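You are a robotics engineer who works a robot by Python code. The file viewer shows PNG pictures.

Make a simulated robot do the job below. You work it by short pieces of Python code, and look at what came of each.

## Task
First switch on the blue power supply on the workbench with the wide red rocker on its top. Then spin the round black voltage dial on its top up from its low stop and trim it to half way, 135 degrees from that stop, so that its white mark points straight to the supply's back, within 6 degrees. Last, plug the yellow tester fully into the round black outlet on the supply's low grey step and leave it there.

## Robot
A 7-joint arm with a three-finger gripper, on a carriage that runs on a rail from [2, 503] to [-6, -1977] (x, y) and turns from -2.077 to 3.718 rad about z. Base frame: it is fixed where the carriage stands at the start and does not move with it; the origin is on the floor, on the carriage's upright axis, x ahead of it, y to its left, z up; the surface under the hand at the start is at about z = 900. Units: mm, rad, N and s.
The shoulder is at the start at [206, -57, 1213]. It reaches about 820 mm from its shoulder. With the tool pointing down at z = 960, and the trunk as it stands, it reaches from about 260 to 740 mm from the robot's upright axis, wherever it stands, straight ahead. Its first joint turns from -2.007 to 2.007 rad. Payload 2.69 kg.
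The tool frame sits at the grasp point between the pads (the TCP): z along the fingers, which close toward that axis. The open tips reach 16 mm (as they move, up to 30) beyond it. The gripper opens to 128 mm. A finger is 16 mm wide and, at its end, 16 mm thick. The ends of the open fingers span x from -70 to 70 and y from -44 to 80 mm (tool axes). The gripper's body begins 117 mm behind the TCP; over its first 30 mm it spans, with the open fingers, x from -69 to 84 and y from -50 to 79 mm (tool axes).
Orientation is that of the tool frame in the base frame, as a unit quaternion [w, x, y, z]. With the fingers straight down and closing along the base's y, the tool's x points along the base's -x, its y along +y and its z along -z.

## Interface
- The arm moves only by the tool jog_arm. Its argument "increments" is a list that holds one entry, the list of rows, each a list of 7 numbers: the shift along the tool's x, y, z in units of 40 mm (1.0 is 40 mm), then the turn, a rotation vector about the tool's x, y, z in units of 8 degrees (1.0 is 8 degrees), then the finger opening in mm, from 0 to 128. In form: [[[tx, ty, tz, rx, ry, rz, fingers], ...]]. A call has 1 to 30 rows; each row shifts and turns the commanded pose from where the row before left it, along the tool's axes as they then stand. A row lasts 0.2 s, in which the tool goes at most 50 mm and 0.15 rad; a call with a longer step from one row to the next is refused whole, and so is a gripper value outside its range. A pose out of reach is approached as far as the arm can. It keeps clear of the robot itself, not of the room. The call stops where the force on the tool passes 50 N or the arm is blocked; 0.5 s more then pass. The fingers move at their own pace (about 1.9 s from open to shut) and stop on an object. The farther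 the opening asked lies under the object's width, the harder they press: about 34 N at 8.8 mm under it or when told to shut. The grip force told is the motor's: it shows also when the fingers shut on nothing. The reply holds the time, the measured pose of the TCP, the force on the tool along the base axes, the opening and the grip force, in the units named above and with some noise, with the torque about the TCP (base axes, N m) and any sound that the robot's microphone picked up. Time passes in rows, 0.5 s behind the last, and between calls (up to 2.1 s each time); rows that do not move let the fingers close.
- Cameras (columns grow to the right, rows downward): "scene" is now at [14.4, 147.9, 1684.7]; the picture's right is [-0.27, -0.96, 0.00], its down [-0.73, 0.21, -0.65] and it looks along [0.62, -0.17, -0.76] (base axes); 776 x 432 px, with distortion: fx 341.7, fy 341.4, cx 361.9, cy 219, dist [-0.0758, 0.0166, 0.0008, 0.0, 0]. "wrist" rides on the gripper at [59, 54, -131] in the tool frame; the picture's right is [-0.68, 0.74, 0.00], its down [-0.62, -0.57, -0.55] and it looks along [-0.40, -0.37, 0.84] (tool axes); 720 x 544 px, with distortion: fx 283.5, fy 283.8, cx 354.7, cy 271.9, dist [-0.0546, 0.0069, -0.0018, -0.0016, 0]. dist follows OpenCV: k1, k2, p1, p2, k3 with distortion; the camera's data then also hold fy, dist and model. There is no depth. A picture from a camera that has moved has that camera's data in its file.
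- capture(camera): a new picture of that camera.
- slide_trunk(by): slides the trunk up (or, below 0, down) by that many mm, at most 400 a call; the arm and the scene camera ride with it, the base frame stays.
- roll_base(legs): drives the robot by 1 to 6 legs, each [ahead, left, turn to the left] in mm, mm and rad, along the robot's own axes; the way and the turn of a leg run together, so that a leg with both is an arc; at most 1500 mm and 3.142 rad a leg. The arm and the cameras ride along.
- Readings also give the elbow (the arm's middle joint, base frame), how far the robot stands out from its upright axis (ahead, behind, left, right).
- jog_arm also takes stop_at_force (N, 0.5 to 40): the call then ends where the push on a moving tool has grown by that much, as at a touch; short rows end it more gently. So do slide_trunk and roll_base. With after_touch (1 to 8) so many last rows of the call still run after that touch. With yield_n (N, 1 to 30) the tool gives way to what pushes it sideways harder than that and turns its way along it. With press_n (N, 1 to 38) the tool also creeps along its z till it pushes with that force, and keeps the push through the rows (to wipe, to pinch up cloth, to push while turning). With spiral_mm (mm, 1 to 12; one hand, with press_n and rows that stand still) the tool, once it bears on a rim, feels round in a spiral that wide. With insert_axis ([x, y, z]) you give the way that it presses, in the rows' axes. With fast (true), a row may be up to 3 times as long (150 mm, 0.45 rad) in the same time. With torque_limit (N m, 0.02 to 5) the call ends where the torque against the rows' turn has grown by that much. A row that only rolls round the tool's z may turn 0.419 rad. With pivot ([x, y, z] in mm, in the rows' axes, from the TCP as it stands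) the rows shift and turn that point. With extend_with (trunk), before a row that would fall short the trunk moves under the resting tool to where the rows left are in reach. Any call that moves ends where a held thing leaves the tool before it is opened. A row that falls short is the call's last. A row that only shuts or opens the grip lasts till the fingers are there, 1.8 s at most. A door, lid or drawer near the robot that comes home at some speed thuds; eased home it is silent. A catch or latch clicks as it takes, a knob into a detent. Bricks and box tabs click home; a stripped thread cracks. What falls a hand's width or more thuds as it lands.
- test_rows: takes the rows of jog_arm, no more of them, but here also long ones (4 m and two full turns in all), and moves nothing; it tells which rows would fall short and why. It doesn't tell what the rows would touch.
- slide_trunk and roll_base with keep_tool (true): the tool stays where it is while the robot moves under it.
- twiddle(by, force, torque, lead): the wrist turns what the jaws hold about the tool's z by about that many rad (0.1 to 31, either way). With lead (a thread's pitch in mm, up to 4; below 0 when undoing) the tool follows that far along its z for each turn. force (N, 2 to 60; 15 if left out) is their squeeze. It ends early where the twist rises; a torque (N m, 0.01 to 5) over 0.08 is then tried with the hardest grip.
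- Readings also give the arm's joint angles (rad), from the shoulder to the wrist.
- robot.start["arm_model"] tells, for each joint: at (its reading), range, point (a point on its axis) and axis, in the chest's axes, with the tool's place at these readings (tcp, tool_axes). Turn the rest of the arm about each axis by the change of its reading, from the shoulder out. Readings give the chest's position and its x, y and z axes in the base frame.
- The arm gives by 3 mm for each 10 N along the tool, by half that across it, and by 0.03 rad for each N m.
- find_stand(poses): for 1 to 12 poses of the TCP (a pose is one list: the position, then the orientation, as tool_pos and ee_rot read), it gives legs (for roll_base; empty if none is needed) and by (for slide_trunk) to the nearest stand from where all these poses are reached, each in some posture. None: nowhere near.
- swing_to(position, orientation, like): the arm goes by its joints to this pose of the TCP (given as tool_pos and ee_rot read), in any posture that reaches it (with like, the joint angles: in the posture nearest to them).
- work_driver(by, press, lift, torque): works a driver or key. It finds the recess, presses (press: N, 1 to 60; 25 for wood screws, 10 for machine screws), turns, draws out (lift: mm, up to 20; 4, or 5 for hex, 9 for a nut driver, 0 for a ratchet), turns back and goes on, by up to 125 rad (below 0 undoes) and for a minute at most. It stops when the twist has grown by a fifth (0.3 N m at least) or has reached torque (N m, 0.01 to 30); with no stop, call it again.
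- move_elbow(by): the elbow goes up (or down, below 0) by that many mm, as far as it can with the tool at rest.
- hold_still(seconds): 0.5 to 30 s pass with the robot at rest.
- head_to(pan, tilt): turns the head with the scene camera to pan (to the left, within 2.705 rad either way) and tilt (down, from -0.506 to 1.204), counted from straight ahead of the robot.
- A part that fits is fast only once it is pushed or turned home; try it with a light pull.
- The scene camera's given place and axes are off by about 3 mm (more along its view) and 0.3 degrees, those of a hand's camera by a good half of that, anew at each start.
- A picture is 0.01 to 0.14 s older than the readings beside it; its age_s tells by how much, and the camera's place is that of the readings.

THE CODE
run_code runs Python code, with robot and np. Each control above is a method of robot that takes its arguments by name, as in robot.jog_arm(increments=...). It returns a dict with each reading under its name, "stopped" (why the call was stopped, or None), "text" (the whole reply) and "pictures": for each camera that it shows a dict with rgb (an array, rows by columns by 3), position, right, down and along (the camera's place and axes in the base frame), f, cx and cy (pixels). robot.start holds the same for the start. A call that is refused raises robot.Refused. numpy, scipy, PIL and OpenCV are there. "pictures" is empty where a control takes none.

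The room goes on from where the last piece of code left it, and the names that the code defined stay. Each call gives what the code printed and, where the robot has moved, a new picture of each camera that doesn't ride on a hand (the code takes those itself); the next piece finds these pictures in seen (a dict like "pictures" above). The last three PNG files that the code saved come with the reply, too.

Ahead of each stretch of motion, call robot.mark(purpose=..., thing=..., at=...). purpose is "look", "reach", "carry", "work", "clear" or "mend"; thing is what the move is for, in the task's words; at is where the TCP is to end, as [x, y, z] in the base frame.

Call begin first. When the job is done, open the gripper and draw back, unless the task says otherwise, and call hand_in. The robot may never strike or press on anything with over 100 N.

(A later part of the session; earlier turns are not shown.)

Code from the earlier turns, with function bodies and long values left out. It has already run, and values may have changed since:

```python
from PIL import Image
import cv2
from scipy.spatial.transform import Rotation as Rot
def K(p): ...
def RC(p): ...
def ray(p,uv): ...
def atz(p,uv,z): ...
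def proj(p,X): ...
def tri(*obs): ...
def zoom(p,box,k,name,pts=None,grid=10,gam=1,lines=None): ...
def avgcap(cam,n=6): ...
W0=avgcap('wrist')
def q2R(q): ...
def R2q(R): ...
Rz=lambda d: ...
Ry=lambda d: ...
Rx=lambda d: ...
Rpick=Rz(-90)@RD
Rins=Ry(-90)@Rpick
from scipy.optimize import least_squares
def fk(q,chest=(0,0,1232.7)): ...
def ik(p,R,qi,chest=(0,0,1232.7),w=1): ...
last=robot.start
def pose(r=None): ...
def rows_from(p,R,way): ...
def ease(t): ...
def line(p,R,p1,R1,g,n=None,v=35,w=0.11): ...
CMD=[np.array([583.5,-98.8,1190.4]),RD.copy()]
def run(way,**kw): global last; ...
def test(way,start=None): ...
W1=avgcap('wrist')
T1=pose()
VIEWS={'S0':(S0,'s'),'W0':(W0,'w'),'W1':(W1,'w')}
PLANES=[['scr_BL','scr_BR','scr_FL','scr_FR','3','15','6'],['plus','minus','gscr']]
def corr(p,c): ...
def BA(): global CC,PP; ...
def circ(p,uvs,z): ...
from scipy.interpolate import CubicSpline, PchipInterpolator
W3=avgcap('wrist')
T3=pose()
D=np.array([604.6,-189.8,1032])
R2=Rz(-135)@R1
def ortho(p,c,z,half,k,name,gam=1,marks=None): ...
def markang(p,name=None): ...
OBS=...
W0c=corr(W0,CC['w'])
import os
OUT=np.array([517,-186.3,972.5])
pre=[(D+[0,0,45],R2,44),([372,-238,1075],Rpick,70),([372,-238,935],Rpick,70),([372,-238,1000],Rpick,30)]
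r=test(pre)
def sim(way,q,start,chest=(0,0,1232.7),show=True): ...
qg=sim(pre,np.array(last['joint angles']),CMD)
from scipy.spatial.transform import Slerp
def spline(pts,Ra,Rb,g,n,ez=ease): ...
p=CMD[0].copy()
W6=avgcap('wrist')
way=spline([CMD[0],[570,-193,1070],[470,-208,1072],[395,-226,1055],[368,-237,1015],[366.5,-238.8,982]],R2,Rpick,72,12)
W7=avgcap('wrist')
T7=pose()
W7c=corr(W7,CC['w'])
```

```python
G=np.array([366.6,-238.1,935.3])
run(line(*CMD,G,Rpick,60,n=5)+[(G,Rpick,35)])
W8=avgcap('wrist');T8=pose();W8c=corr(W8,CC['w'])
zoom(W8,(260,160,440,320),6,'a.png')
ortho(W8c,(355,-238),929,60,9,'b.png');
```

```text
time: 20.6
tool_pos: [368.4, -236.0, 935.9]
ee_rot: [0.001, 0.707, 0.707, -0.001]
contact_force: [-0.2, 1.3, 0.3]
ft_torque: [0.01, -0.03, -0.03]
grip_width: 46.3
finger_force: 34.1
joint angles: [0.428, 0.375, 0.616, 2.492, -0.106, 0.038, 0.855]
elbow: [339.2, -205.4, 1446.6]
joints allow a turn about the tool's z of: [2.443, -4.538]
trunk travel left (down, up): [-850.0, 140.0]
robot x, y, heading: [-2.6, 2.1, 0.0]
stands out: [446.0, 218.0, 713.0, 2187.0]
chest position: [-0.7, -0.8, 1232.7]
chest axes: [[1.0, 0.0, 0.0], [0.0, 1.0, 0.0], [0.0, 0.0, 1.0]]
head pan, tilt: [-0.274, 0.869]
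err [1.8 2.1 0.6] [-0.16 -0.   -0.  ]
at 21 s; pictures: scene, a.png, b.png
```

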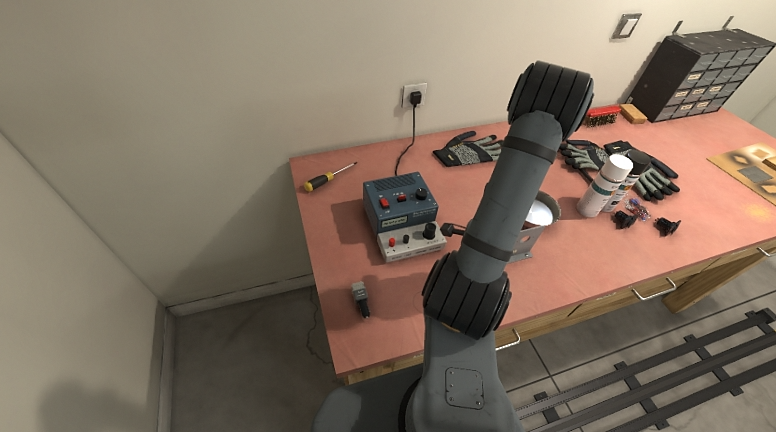

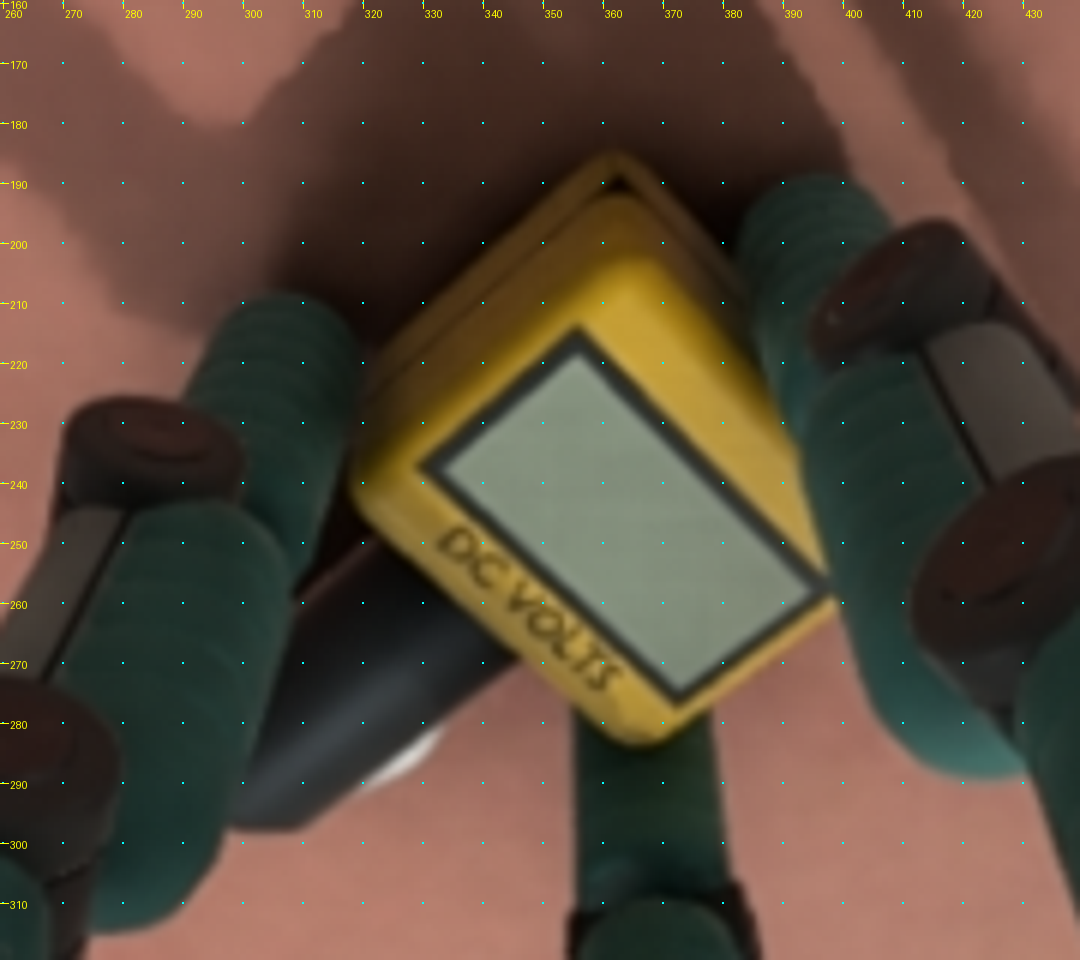

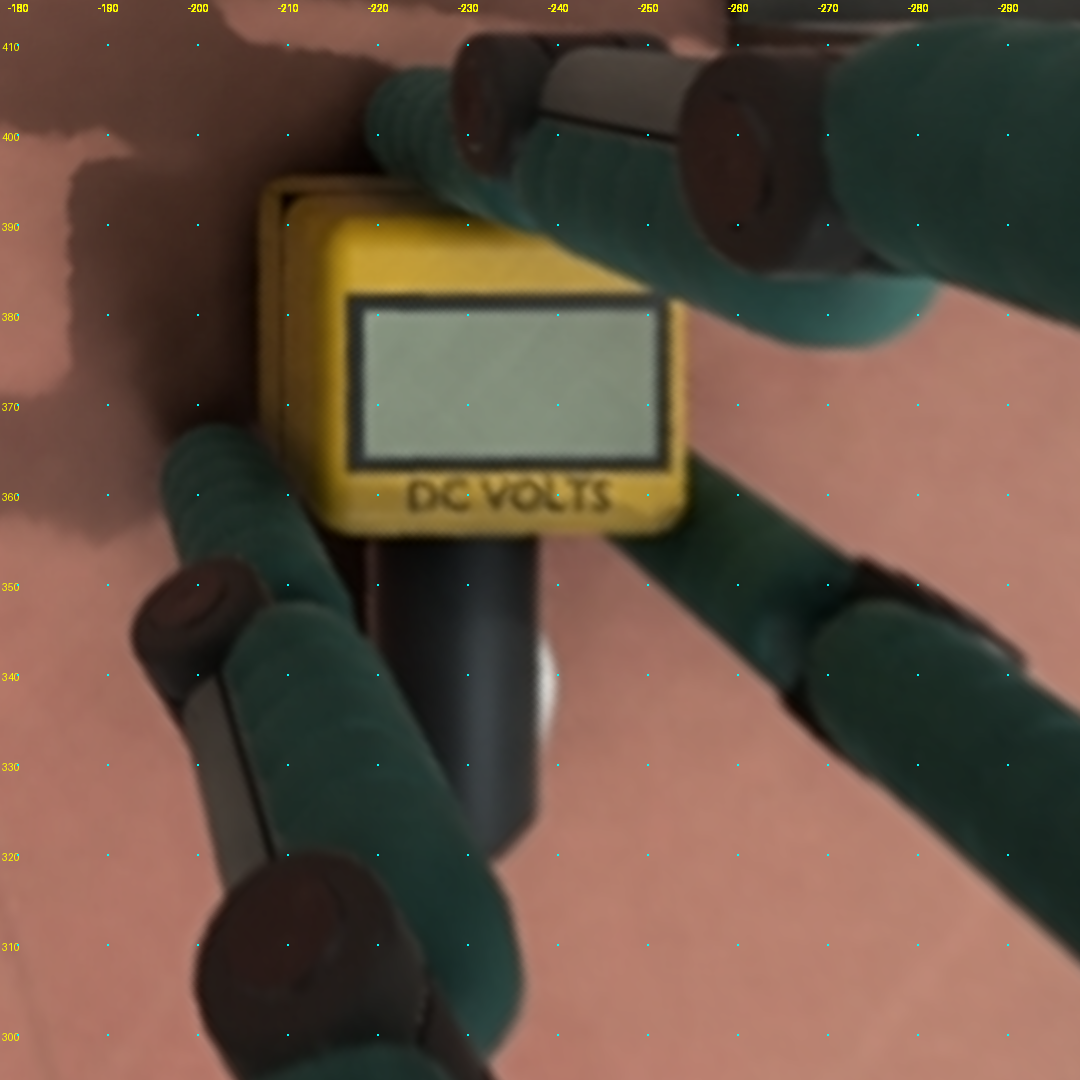

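```python
TIP=np.array([0.8,-60,21.4])
def carry(yaw,n=22,d0=0.0):
    Ri=Rz(yaw)@Rins;H=OUT+[0,0,24]-Ri@TIP
    ts=[0,.2,.5,.8,1];f=PchipInterpolator(ts,np.array([G,G+[8,3,50],[420,-210,1058],[478,H[1]-4,1078],H]))
    sl=Slerp([0,1],Rot.from_matrix([Rpick,Ri]))
    return [(f(ease(i/n)),sl(np.clip((ease(i/n)-d0)/(1-d0),0,1)).as_matrix(),35) for i in range(1,n+1)]
for yaw in (0,-10,10):
  for d0 in (0.02,0.1):
    way=carry(yaw,d0=d0);print('yaw',yaw,d0)
    H,Ri,_=way[-1]
    test(way+[(H-[0,0,65],Ri,35),(H+[0,0,30],Ri,35)])
    q=np.array(last['joint angles']);Q=[q]
    for p,R,g in way:q,e=ik(p,R,q,w=3);Q.append(q)
    Q=np.array(Q);print(q,np.abs(np.diff(Q,axis=0)).max(0),np.abs(np.diff(Q,axis=0)).sum(0))
way=carry(0,d0=.02)
for p,R,g in way:print(p.round(),(p+R@TIP).round(),(p+R@[-69,-50,-117]).round(),(p+R@[-69,50,-117]).round())
```

```text
yaw 0 0.02
every row is in reach
[-0.62   2.092  1.242  2.063  1.042  1.934 -2.361] [0.249 0.424 0.084 0.061 0.314 0.104 0.522] [1.048 1.717 0.955 0.528 1.494 1.896 3.216]
yaw 0 0.1
every row is in reach
[-0.353  1.89   1.256  2.216  0.979  1.927 -2.525] [0.198 0.373 0.099 0.055 0.391 0.116 0.519] [0.832 1.595 1.22  0.498 1.666 1.922 3.38 ]
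yaw -10 0.02
every row is in reach
[-1.026  2.312  1.242  2.061  1.355  2.014 -2.385] [0.262 0.441 0.085 0.062 0.315 0.122 0.52 ] [1.459 1.937 0.928 0.577 1.718 1.976 3.24 ]
yaw -10 0.1
every row is in reach
[-0.784  2.158  1.251  2.182  1.231  2.063 -2.539] [0.233 0.42  0.098 0.06  0.385 0.135 0.531] [1.262 1.864 1.182 0.536 1.823 2.077 3.394]
yaw 10 0.02
every row is in reach
[-0.271  1.81   1.242  2.056  0.83   1.88  -2.326] [0.235 0.406 0.083 0.059 0.313 0.102 0.522] [0.708 1.474 0.974 0.513 1.313 1.842 3.181]
yaw 10 0.1
every row is in reach
[-0.021  1.578  1.255  2.212  0.837  1.839 -2.473] [0.164 0.326 0.099 0.054 0.393 0.111 0.507] [0.502 1.309 1.239 0.49  1.534 1.816 3.328]
[ 367. -238.  942.] [ 307. -237.  920.] [ 316. -307. 1058.] [ 416. -307. 1059.]
[ 367. -238.  950.] [ 309. -237.  925.] [ 311. -307. 1064.] [ 410. -307. 1069.]
[ 369. -237.  959.] [ 312. -237.  931.] [ 305. -306. 1069.] [ 405. -306. 1081.]
[ 371. -237.  969.] [ 316. -236.  937.] [ 300. -306. 1075.] [ 399. -306. 1093.]
[ 373. -236.  980.] [ 321. -235.  944.] [ 295. -305. 1081.] [ 392. -305. 1106.]
[ 377. -234.  992.] [ 327. -233.  953.] [ 291. -303. 1087.] [ 386. -303. 1119.]
[ 382. -231. 1007.] [ 336. -230.  963.] [ 289. -300. 1094.] [ 381. -300. 1134.]
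[ 390. -226. 1022.] [ 348. -225.  974.] [ 290. -295. 1101.] [ 378. -295. 1149.]
[ 400. -220. 1037.] [ 362. -220.  986.] [ 293. -289. 1106.] [ 376. -289. 1162.]
[ 410. -215. 1049.] [ 377. -214.  995.] [ 298. -284. 1109.] [ 375. -284. 1172.]
[ 420. -210. 1058.] [ 392. -209. 1001.] [ 303. -279. 1107.] [ 375. -279. 1177.]
[ 431. -206. 1064.] [ 408. -205. 1004.] [ 309. -275. 1102.] [ 375. -275. 1178.]
[ 443. -202. 1069.] [ 425. -201. 1008.] [ 319. -271. 1096.] [ 377. -271. 1178.]
[ 455. -198. 1073.] [ 443. -197. 1011.] [ 329. -267. 1089.] [ 379. -267. 1176.]
[ 466. -194. 1076.] [ 459. -194. 1013.] [ 339. -263. 1082.] [ 382. -263. 1172.]
[ 474. -192. 1078.] [ 473. -191. 1014.] [ 347. -261. 1073.] [ 383. -261. 1166.]
[ 480. -190. 1078.] [ 484. -190. 1014.] [ 354. -259. 1063.] [ 382. -259. 1159.]
[ 485. -189. 1075.] [ 493. -188. 1012.] [ 360. -258. 1051.] [ 382. -258. 1149.]
[ 489. -188. 1071.] [ 501. -187. 1008.] [ 366. -257. 1039.] [ 381. -257. 1138.]
[ 492. -188. 1066.] [ 508. -187. 1004.] [ 371. -257. 1027.] [ 380. -257. 1126.]
[ 494. -187. 1061.] [ 513. -186. 1000.] [ 375. -256. 1016.] [ 379. -256. 1116.]
[ 496. -187. 1056.] [ 517. -186.  996.] [ 379. -256. 1006.] [ 379. -256. 1106.]
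at 21 s; pictures: scene
```

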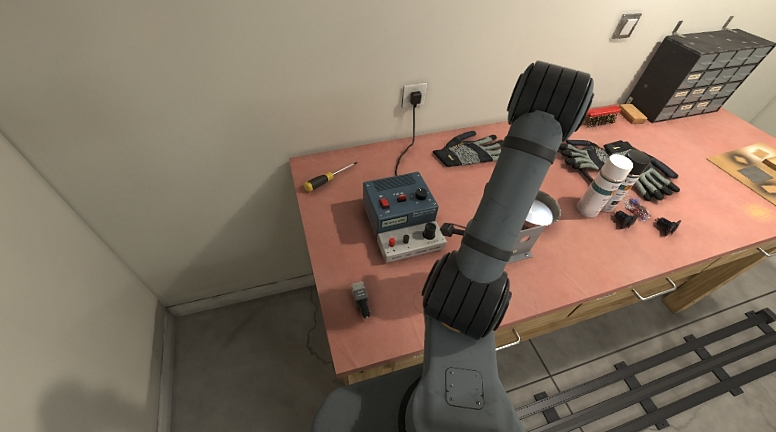

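```python
way=carry(0,n=26,d0=0.1)
robot.mark(purpose='carry',thing='yellow tester',at=way[-1][0].tolist())
run(way)
S9=avgcap('scene');W9=avgcap('wrist');T9=pose();W9c=corr(W9,CC['w'])
Image.fromarray(W9['rgb']).resize((1440,1088),Image.LANCZOS).save('w.png')
zoom(W9,(260,160,440,320),6,'a.png')
zoom(S9,(400,180,480,260),12,'b.png')
```

```text
time: 26.3
tool_pos: [498.2, -184.7, 1055.9]
ee_rot: [0.5, 0.501, 0.501, 0.498]
contact_force: [-0.2, 0.4, -0.7]
ft_torque: [-0.01, -0.03, 0.0]
grip_width: 46.3
finger_force: 33.7
joint angles: [-0.588, 2.065, 1.243, 2.087, 1.038, 1.932, -2.389]
elbow: [217.0, -195.5, 1287.8]
joints allow a turn about the tool's z of: [6.109, -0.873]
trunk travel left (down, up): [-850.0, 140.0]
robot x, y, heading: [-2.6, 2.1, 0.0]
stands out: [527.0, 219.0, 713.0, 2187.0]
chest position: [-0.7, -0.9, 1233.1]
chest axes: [[1.0, 0.0, 0.0], [0.0, 1.0, 0.0001], [0.0, -0.0001, 1.0]]
head pan, tilt: [-0.274, 0.869]
err [ 2.6  2.4 -0.6] [-0.11  0.23 -0.11]
at 26 s; pictures: scene, w.png, a.png, b.png
```

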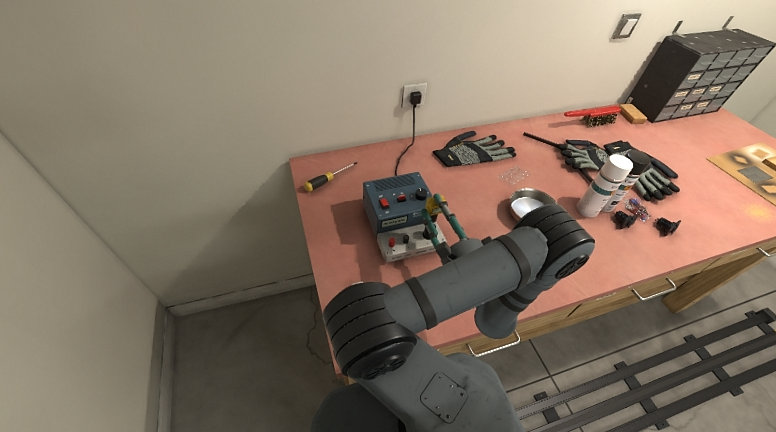

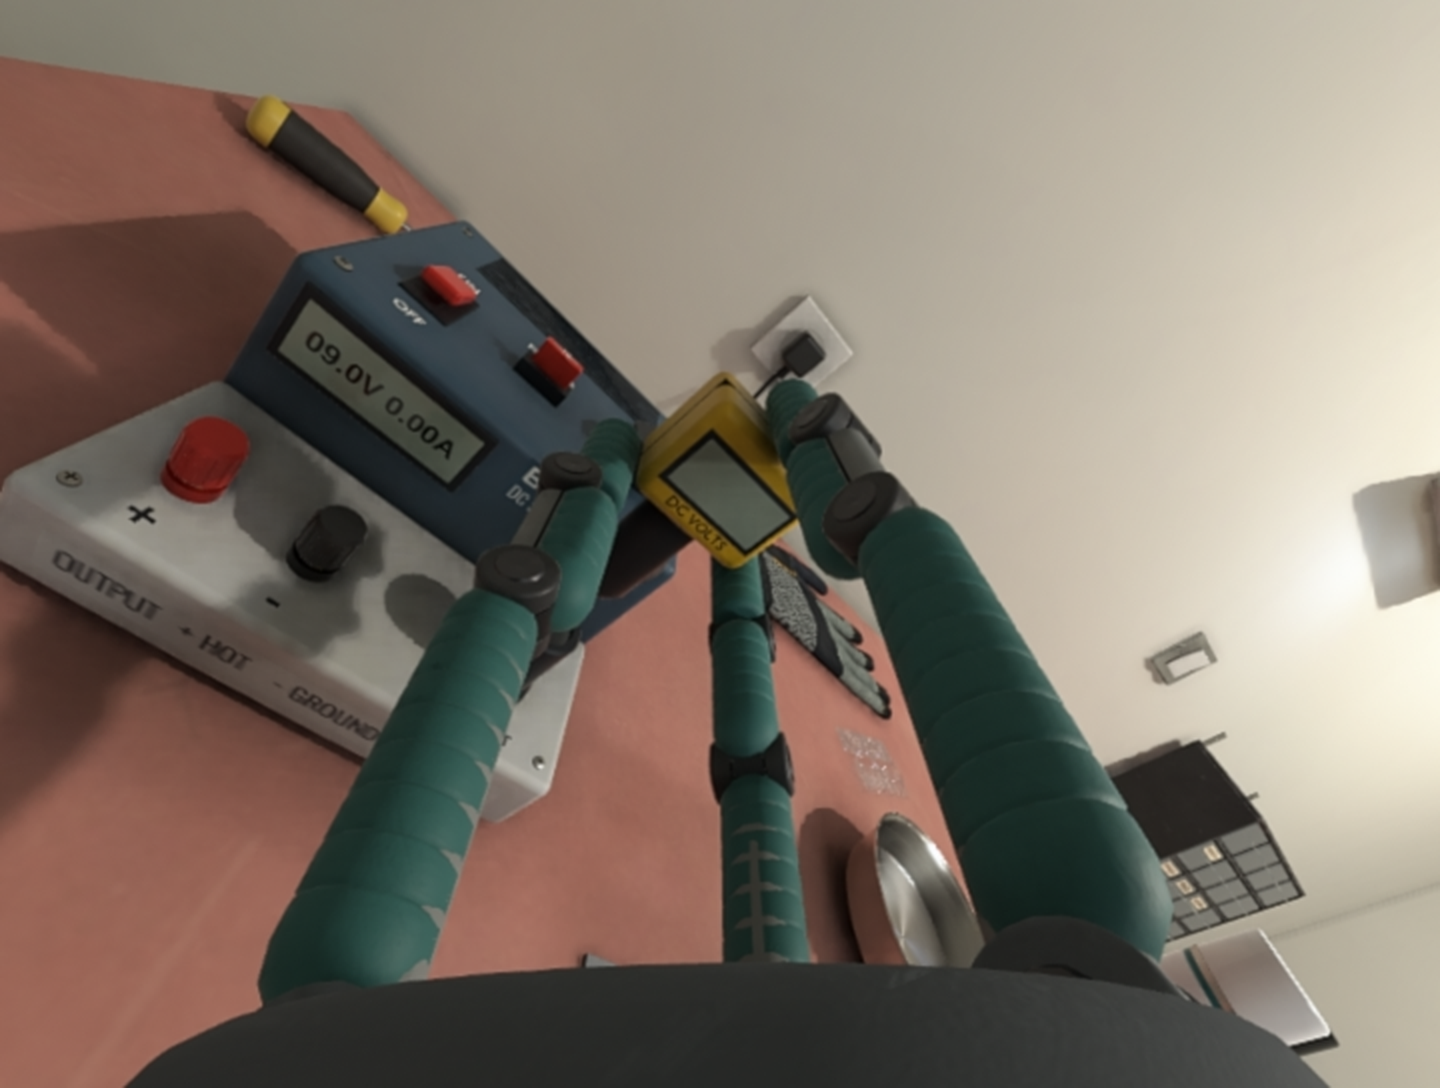

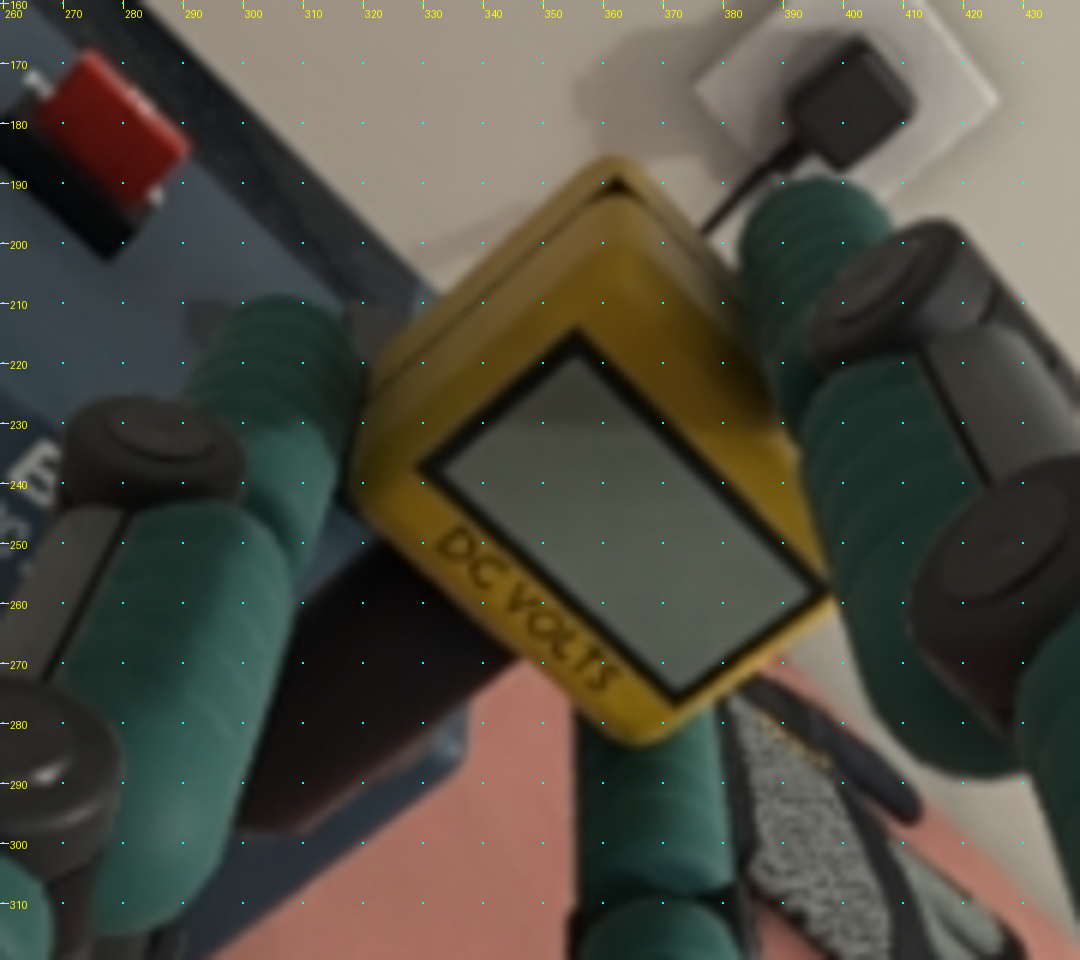

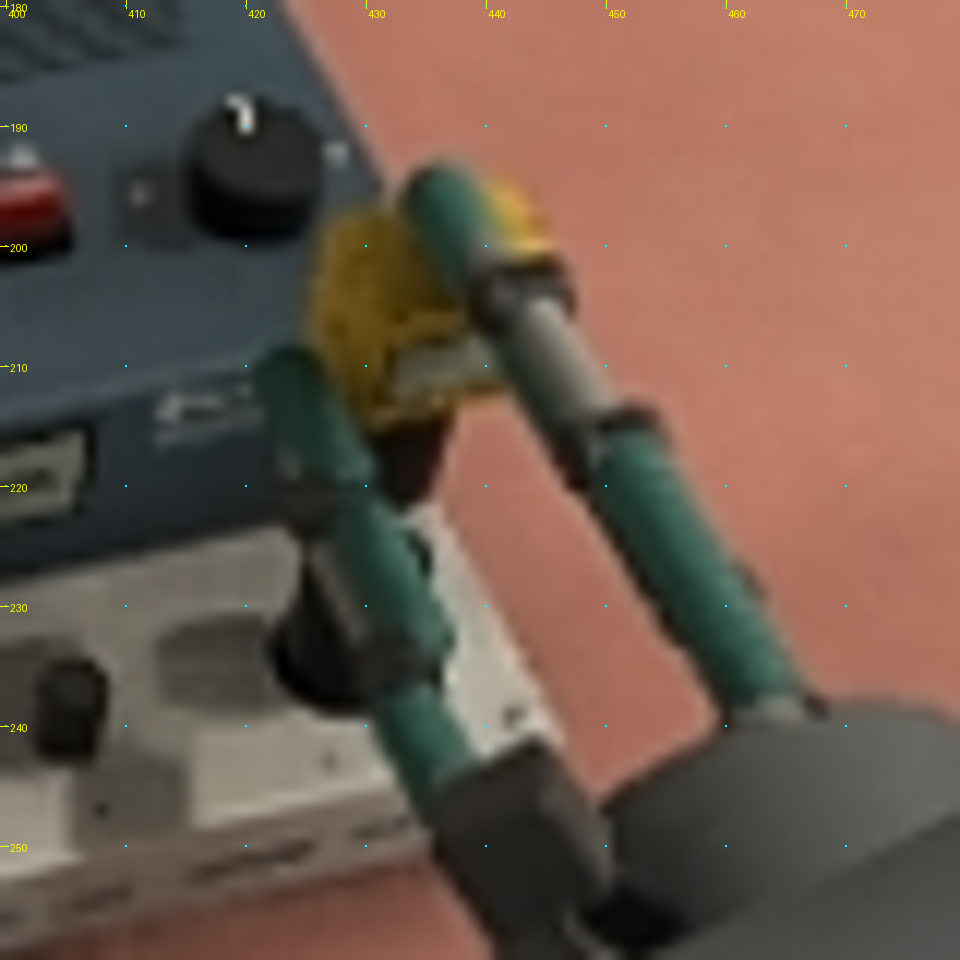

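```python
names=['gscr','plus','minus','redpost','gscr2','scr_FL','scr_BL','outlet']
uv=proj(W9c,[PP[k] for k in names]);print(dict(zip(names,uv.round(1))))
zoom(W9,(15,195,195,315),7,'a.png',pts=uv)
zoom(W9,(220,290,320,400),9,'b.png',pts=uv,gam=.6)
zoom(W9,(150,100,250,160),9,'c.png',pts=uv)
```

```text
{'gscr': array([ 29.1, 247. ]), 'plus': array([ 65.2, 264.6]), 'minus': array([131.5, 308. ]), 'redpost': array([104.7, 225.8]), 'gscr2': array([265.9, 385.9]), 'scr_FL': array([168.2, 136.5]), 'scr_BL': array([231.4, 119.1]), 'outlet': array([270.5, 314.5])}
at 26 s; pictures: a.png, b.png, c.png
```

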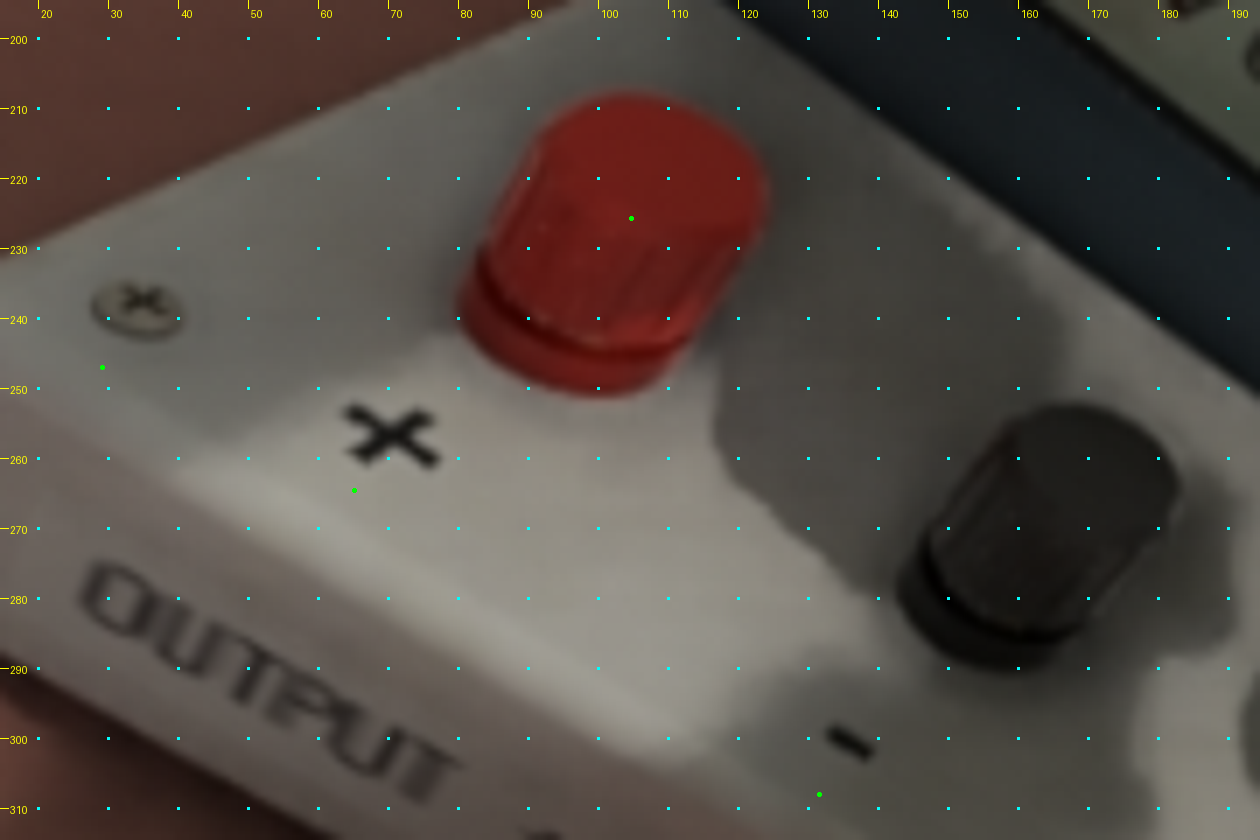

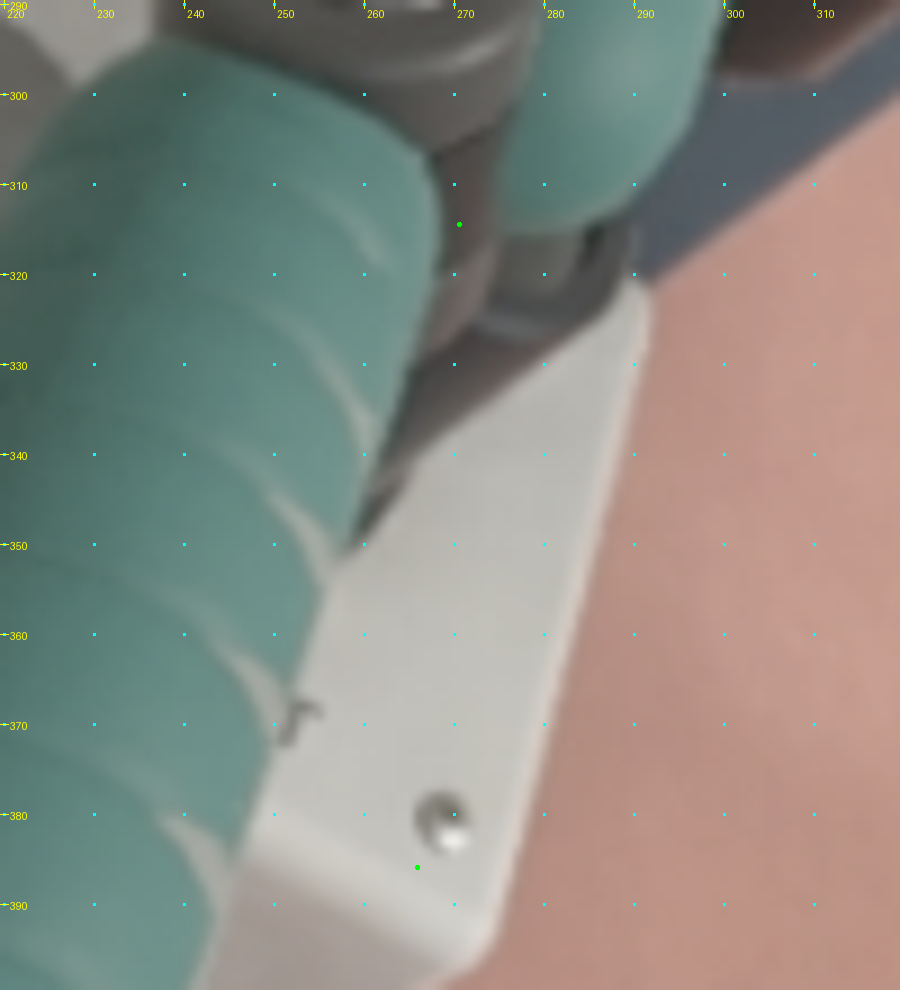

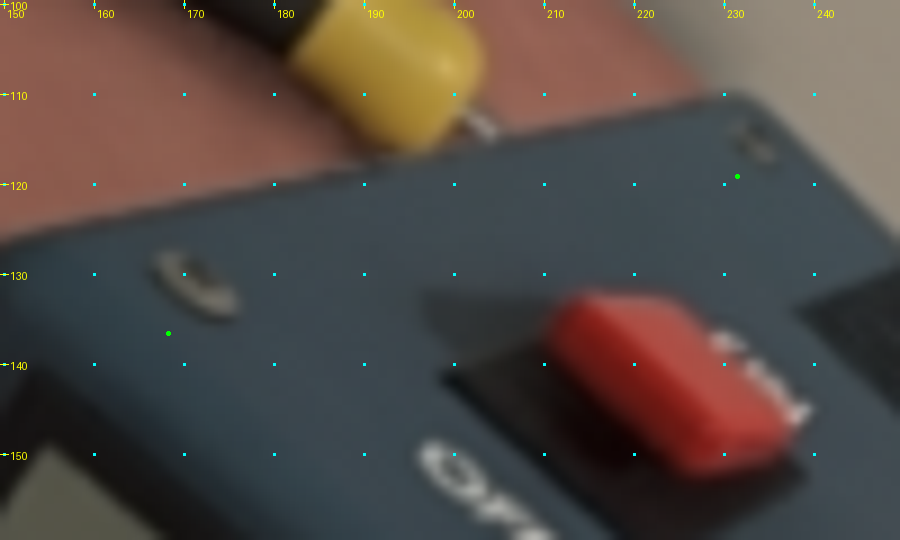

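```python
for W,T in ((W1,T1),(W3,T3),(W7,T7),(W8,T8),(W9,T9)): print(T[1].T@(W['position']-T[0]),T[1].T@W['along'])
VIEWS['W9']=(W9,'w');VIEWS['W7']=(W7,'w')
w9={'gscr':(34.5,238.4),'plus':(70.5,256.8),'minus':(136,300.6),'gscr2':(268.9,380.8),'scr_FL':(171.5,130.9),'scr_BL':(233.4,115.3)}
OBS+=[('W9',k,u) for k,u in w9.items()]
l7=proj(W7c,[[363.3,-220.2,929],[382.8,-220.2,929],[382.9,-255.9,929],[363.4,-255.8,929]])
OBS+=[('W7',k,tuple(u)) for k,u in zip(['lcdFL','lcdBL','lcdBR','lcdFR'],l7)]+[('W7','gscr2',(509.8,44.2))]
PLANES.append(['lcdFL','lcdBL','lcdBR','lcdFR'])
BA()
W9c=corr(W9,CC['w']);W8c=corr(W8,CC['w']);W7c=corr(W7,CC['w']);W0c=corr(W0,CC['w'])
for k,u in w9.items():print(k,(proj(W9c,PP[k])[0]-u).round(1))
zl=PP['lcdFL'][2]
L=np.array([atz(W8c,u,zl) for u in [(328.3,237),(355.7,213.2),(399,257.5),(372.5,277.7)]]);print((L-T8[0])@T8[1])
print('tip',tri((W0c,(115.7,66.8)),(W7c,(303,258.5))))
zoom(W7,(290,155,410,275),8,'a.png')
```

```text
[  57.835   54.657 -130.091] [-0.404 -0.371  0.836]
[  57.295   53.472 -130.225] [-0.406 -0.369  0.836]
[  59.326   53.5   -132.168] [-0.405 -0.372  0.835]
[  59.931   52.    -130.47 ] [-0.404 -0.372  0.836]
[  58.424   54.384 -133.536] [-0.405 -0.37   0.836]
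{'s': array([ 0.469,  0.081, -3.02 , -0.041,  0.122, -0.008]), 'w': array([-1.711,  2.425, -1.535, -0.044,  0.237,  0.099])} 0.5375629973878724
15 [ 588.  -208.9 1000.9]
3 [ 588.2 -171.9 1000.9]
6 [ 616.1 -166.5 1000.9]
bs1 [ 437.3 -367.8  904.2]
bs2 [ 437.5 -436.8  904.9]
dialc [ 606.2 -190.3 1017.8]
gscr [490.1 -59.5 941. ]
gscr2 [ 490.5 -217.1  940.9]
lcdBL [ 382.9 -220.4  932.4]
lcdBR [ 383.  -256.2  932.5]
lcdFL [ 363.4 -220.4  932.4]
lcdFR [ 363.5 -255.9  932.5]
mark [ 599.  -183.2 1020.2]
minus [ 491.1 -116.2  940.5]
outlet [ 517.  -186.1  975.6]
plus [492.9 -76.3 940.4]
redpost [511.9 -76.5 962. ]
rockBL [ 621.7  -75.7 1012. ]
rockBR [ 621.6  -92.  1011.1]
rockFL [ 592.2  -75.5 1004.1]
rockFR [ 592.3  -91.3 1003.4]
scr_BL [ 689.   -60.6 1001.6]
scr_BR [ 688.7 -216.5 1001.6]
scr_FL [ 571.1  -60.5 1001.5]
scr_FR [ 571.1 -216.1 1001.5]
gscr [0.9 0.9]
plus [0.6 0.6]
minus [0.6 0.6]
gscr2 [ 0.4 -0.6]
scr_FL [0.8 0.8]
scr_BL [0.3 0.6]
[[ 19.531  -5.719   3.418]
 [ 19.545  14.074   3.418]
 [-16.14   14.335   3.519]
 [-16.512  -5.494   3.52 ]]
tip (array([ 311.812, -236.904,  922.839]), [0.4, 0.4])
at 26 s; pictures: a.png
```

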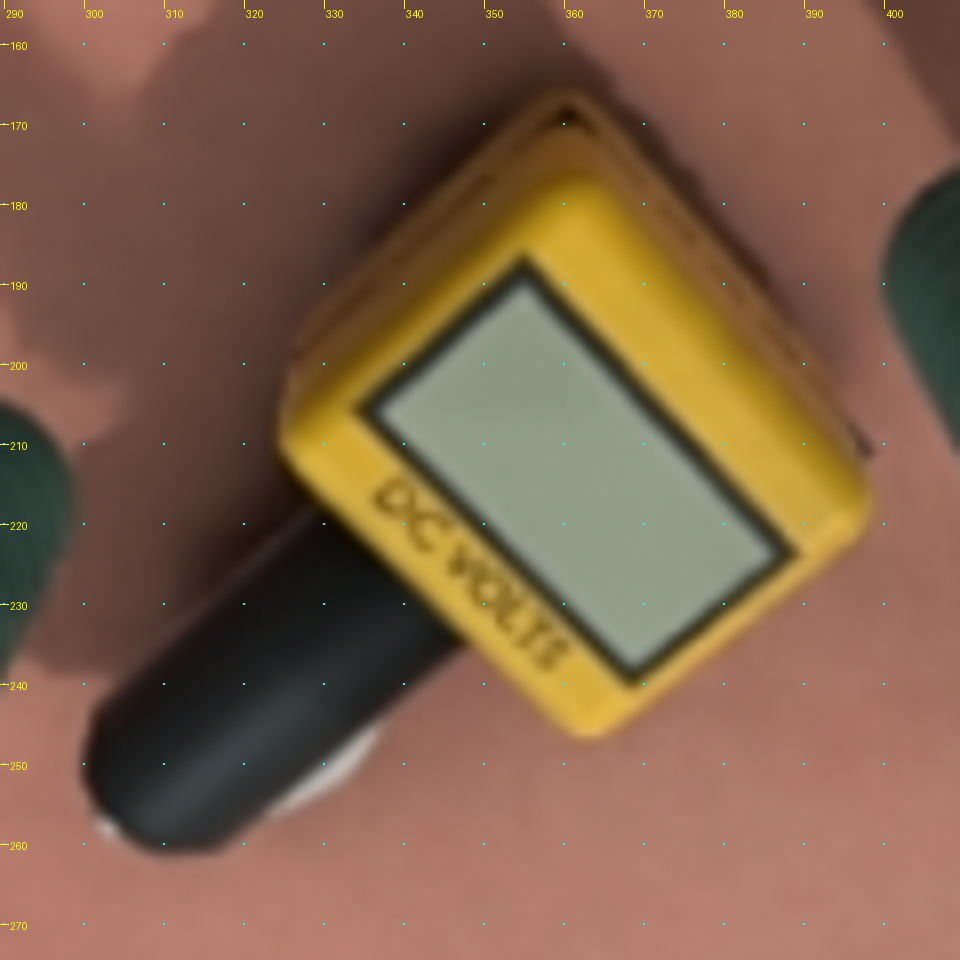

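```python
def pnp(p,obs):
    ks=list(obs);s=least_squares(lambda c:np.r_[(proj(corr(p,c),[PP[k] for k in ks])-[obs[k] for k in ks]).ravel()/.4,c/[1,1,1,.1,.1,.1]],np.zeros(6));print(s.x);return corr(p,s.x)
W9p=pnp(W9c,w9)
c=L.mean(0);tip8=np.array([c[0]-64.5,c[1],zl-15.1]);top8=np.array([c[0],c[1],zl-15.1])
tipC=(tip8-W8c['position'])@RC(W8c);topC=(top8-W8c['position'])@RC(W8c)
for p in (W9c,W9p):print('tip',p['position']+RC(p)@tipC,'head',p['position']+RC(p)@topC)
OUT=PP['outlet'];print(OUT,CMD[0])
t=np.linspace(0,2*np.pi,50);ring=lambda c,r:np.c_[c[0]+r*np.cos(t),c[1]+r*np.sin(t),np.full(50,c[2])]
tp=W9p['position']+RC(W9p)@tipC
zoom(W9,(240,240,360,360),9,'a.png',gam=.6,lines=[proj(W9p,ring(OUT,14.7)),proj(W9p,ring(OUT,10.5)),proj(W9p,ring(tp+[0,0,8],9.8)),proj(W9p,ring(tp+[0,0,36],9.8))])
```

```text
[-0.002  0.269  0.468  0.011  0.01  -0.023]
tip [ 513.716 -184.807  998.397] head [ 513.817 -184.662 1062.896]
tip [ 513.977 -185.18   998.106] head [ 514.074 -185.008 1062.606]
[ 517.019 -186.091  975.621] [ 495.6 -187.1 1056.5]
at 26 s; pictures: a.png
```

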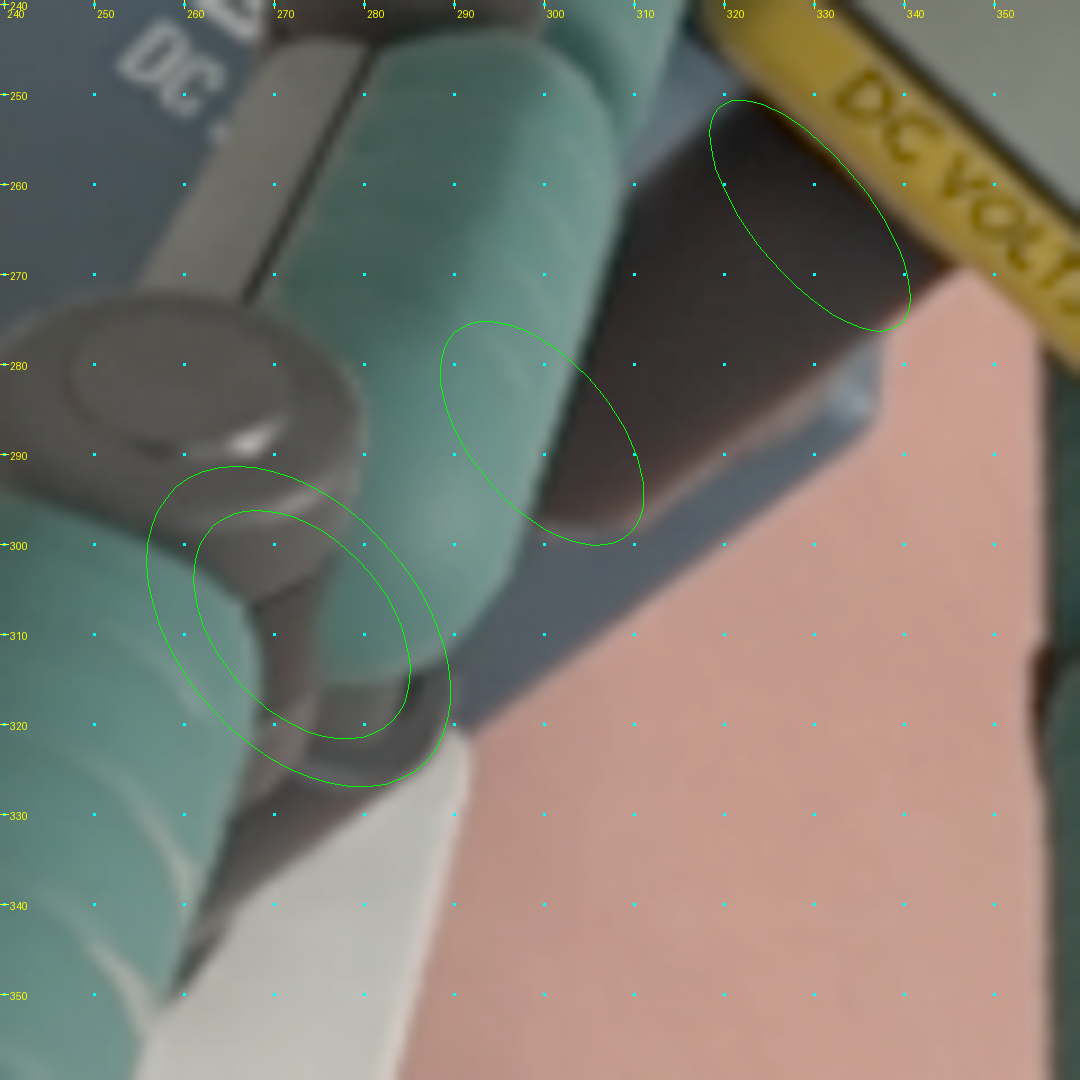

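```python
H=CMD[0].copy()
robot.mark(purpose='carry',thing='yellow tester',at=(H+[3,-0.9,-22]).tolist())
run([(H+[1.5,-.5,-6],Rins,35),(H+[2.7,-.8,-13],Rins,35),(H+[3,-.9,-19],Rins,35),(H+[3,-.9,-22],Rins,35)])
def track(W,ref=None):
    ref=ref or W9p;p=corr(W,CC['w']);obs={}
    for k in ['gscr','plus','minus','gscr2','scr_FL']:
        c=atz(ref,w9[k],PP[k][2]);u=proj(p,c)[0]
        if not(15<u[0]<705 and 15<u[1]<530):continue
        a=cv2.cvtColor(ortho(ref,c,c[2],5.5,8,None)[0],cv2.COLOR_RGB2GRAY);b=cv2.cvtColor(ortho(p,c,c[2],10.5,8,None)[0],cv2.COLOR_RGB2GRAY)
        m=cv2.matchTemplate(b,a,cv2.TM_CCOEFF_NORMED);i,j=np.unravel_index(m.argmax(),m.shape);d=np.array([(40-i)/8,(40-j)/8,0]);print(k,round(float(m.max()),2),d)
        if m.max()>.7:obs[k]=proj(p,c+d)[0]
    q=pnp(p,obs) if obs else p
    print('tip-out',q['position']+RC(q)@tipC-OUT,'head-out',q['position']+RC(q)@topC-OUT);return q
def show(W,q,name):
    tp=q['position']+RC(q)@tipC
    zoom(W,(240,180,410,350),6,name,gam=.6,lines=[proj(q,ring(OUT,14.7))],pts=[(328.3,237),(355.7,213.2),(399,257.5),(372.5,277.7)])
W10=avgcap('wrist');q=track(W10);show(W10,q,'a.png')
```

```text
time: 27.4
tool_pos: [500.7, -186.0, 1033.8]
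ee_rot: [0.5, 0.501, 0.501, 0.498]
contact_force: [0.5, -0.1, -0.9]
ft_torque: [0.02, 0.05, -0.04]
grip_width: 46.3
finger_force: 34.0
joint angles: [-0.578, 2.047, 1.323, 2.026, 1.044, 1.937, -2.41]
elbow: [222.2, -201.0, 1270.9]
joints allow a turn about the tool's z of: [6.283, -0.873]
trunk travel left (down, up): [-850.0, 140.0]
robot x, y, heading: [-2.6, 2.1, 0.0]
stands out: [529.0, 219.0, 713.0, 2188.0]
chest position: [-0.6, -0.8, 1233.1]
chest axes: [[1.0, 0.0, -0.0001], [0.0, 1.0, 0.0], [0.0001, 0.0, 1.0]]
head pan, tilt: [-0.274, 0.869]
err [ 2.1  2.  -0.7] [-0.11  0.23 -0.11]
gscr 0.98 [-0.125  0.375  0.   ]
plus 0.94 [-0.125  0.25   0.   ]
minus 0.9 [-0.25   0.375  0.   ]
gscr2 0.99 [-0.625  0.5    0.   ]
scr_FL 0.93 [0. 0. 0.]
[ 0.184  0.05   0.333  0.081 -0.002 -0.098]
tip-out [ 0.054  0.113 -0.058] head-out [ 0.154  0.233 64.441]
at 27 s; pictures: scene, a.png
```

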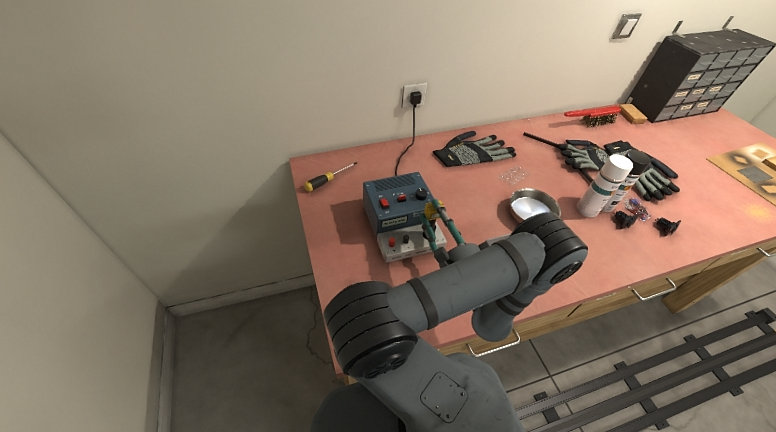

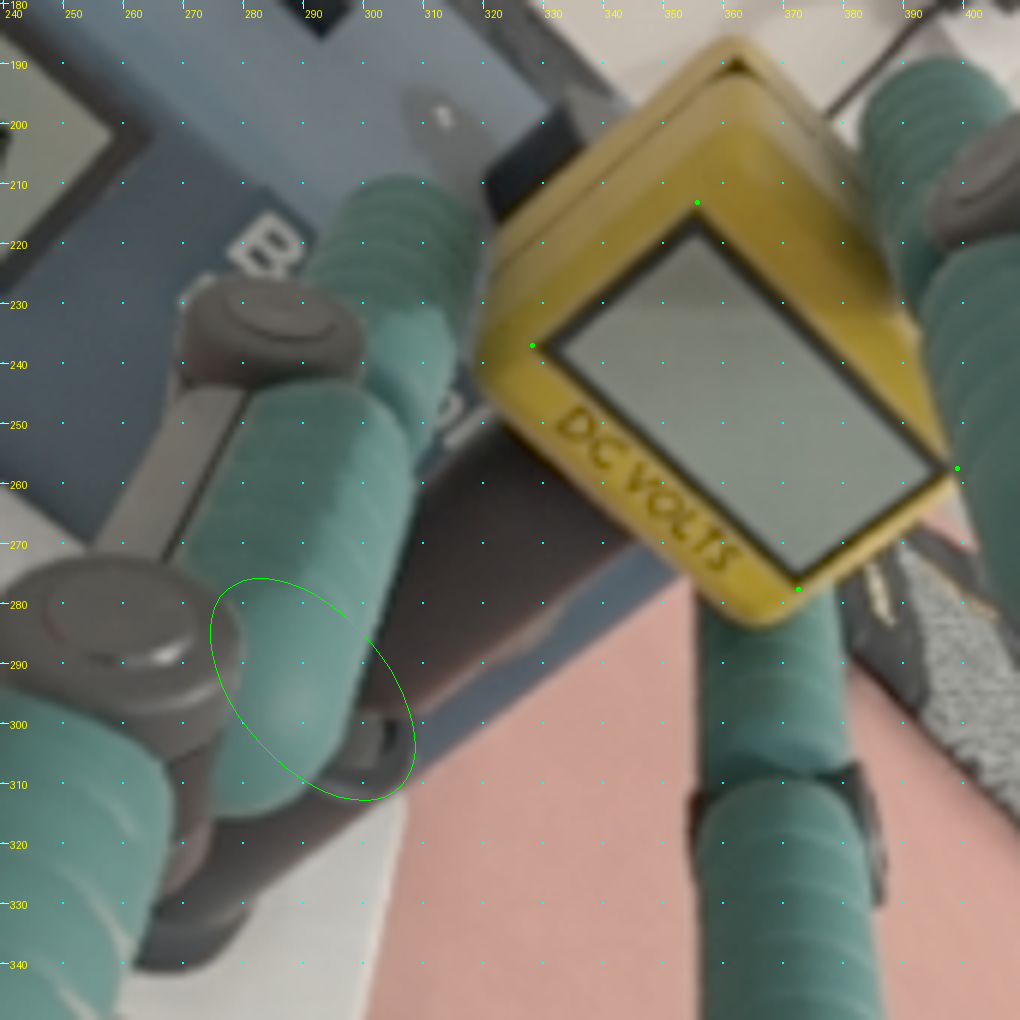

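```python
M=CMD[0].copy()
robot.mark(purpose='work',thing='yellow tester into the round black outlet',at=(M-[0,0,38]).tolist())
run([(M-[0,0,d],Rins,35) for d in np.arange(2,47,2)],stop_at_force=20)
W11=avgcap('wrist');q=track(W11);show(W11,q,'a.png')
Image.fromarray(W11['rgb']).resize((1440,1088),Image.LANCZOS).save('w.png')
```

```text
time: 32.3
tool_pos: [498.4, -186.1, 999.2]
ee_rot: [0.5, 0.499, 0.499, 0.502]
contact_force: [-3.1, 2.1, 4.4]
ft_torque: [0.03, 0.04, 0.03]
grip_width: 46.3
finger_force: 33.8
joint angles: [-0.548, 2.026, 1.449, 1.923, 1.025, 1.946, -2.431]
elbow: [219.8, -203.5, 1231.0]
joints allow a turn about the tool's z of: [6.283, -0.698]
trunk travel left (down, up): [-850.0, 140.0]
robot x, y, heading: [-2.6, 2.1, 0.0]
stands out: [529.0, 219.0, 713.0, 2187.0]
chest position: [-0.9, 0.2, 1233.4]
chest axes: [[1.0, -0.0001, 0.0008], [0.0001, 1.0, -0.0004], [-0.0008, 0.0004, 1.0]]
head pan, tilt: [-0.274, 0.869]
stopped in row 22: the force on the tool changed by as much as was asked; the commanded pose now lies on the row's line, as far along as the tool got
STOPPED stopped in row 22: the force on the tool changed by as much as was asked; the commanded pose now lies on the row's line, as far along as the tool got
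err [0. 0. 0.] [0. 0. 0.]
gscr 0.94 [-0.625 -0.125  0.   ]
plus 0.88 [-0.625  0.     0.   ]
minus 0.88 [-0.625  0.125  0.   ]
gscr2 0.95 [-0.375  0.375  0.   ]
scr_FL 0.66 [-2.5   -1.125  0.   ]
[ 0.21  -0.222  0.217  0.035  0.001 -0.035]
tip-out [ -0.197   1.058 -34.007] head-out [-0.556  0.925 30.492]
at 32 s; pictures: scene, a.png, w.png
```

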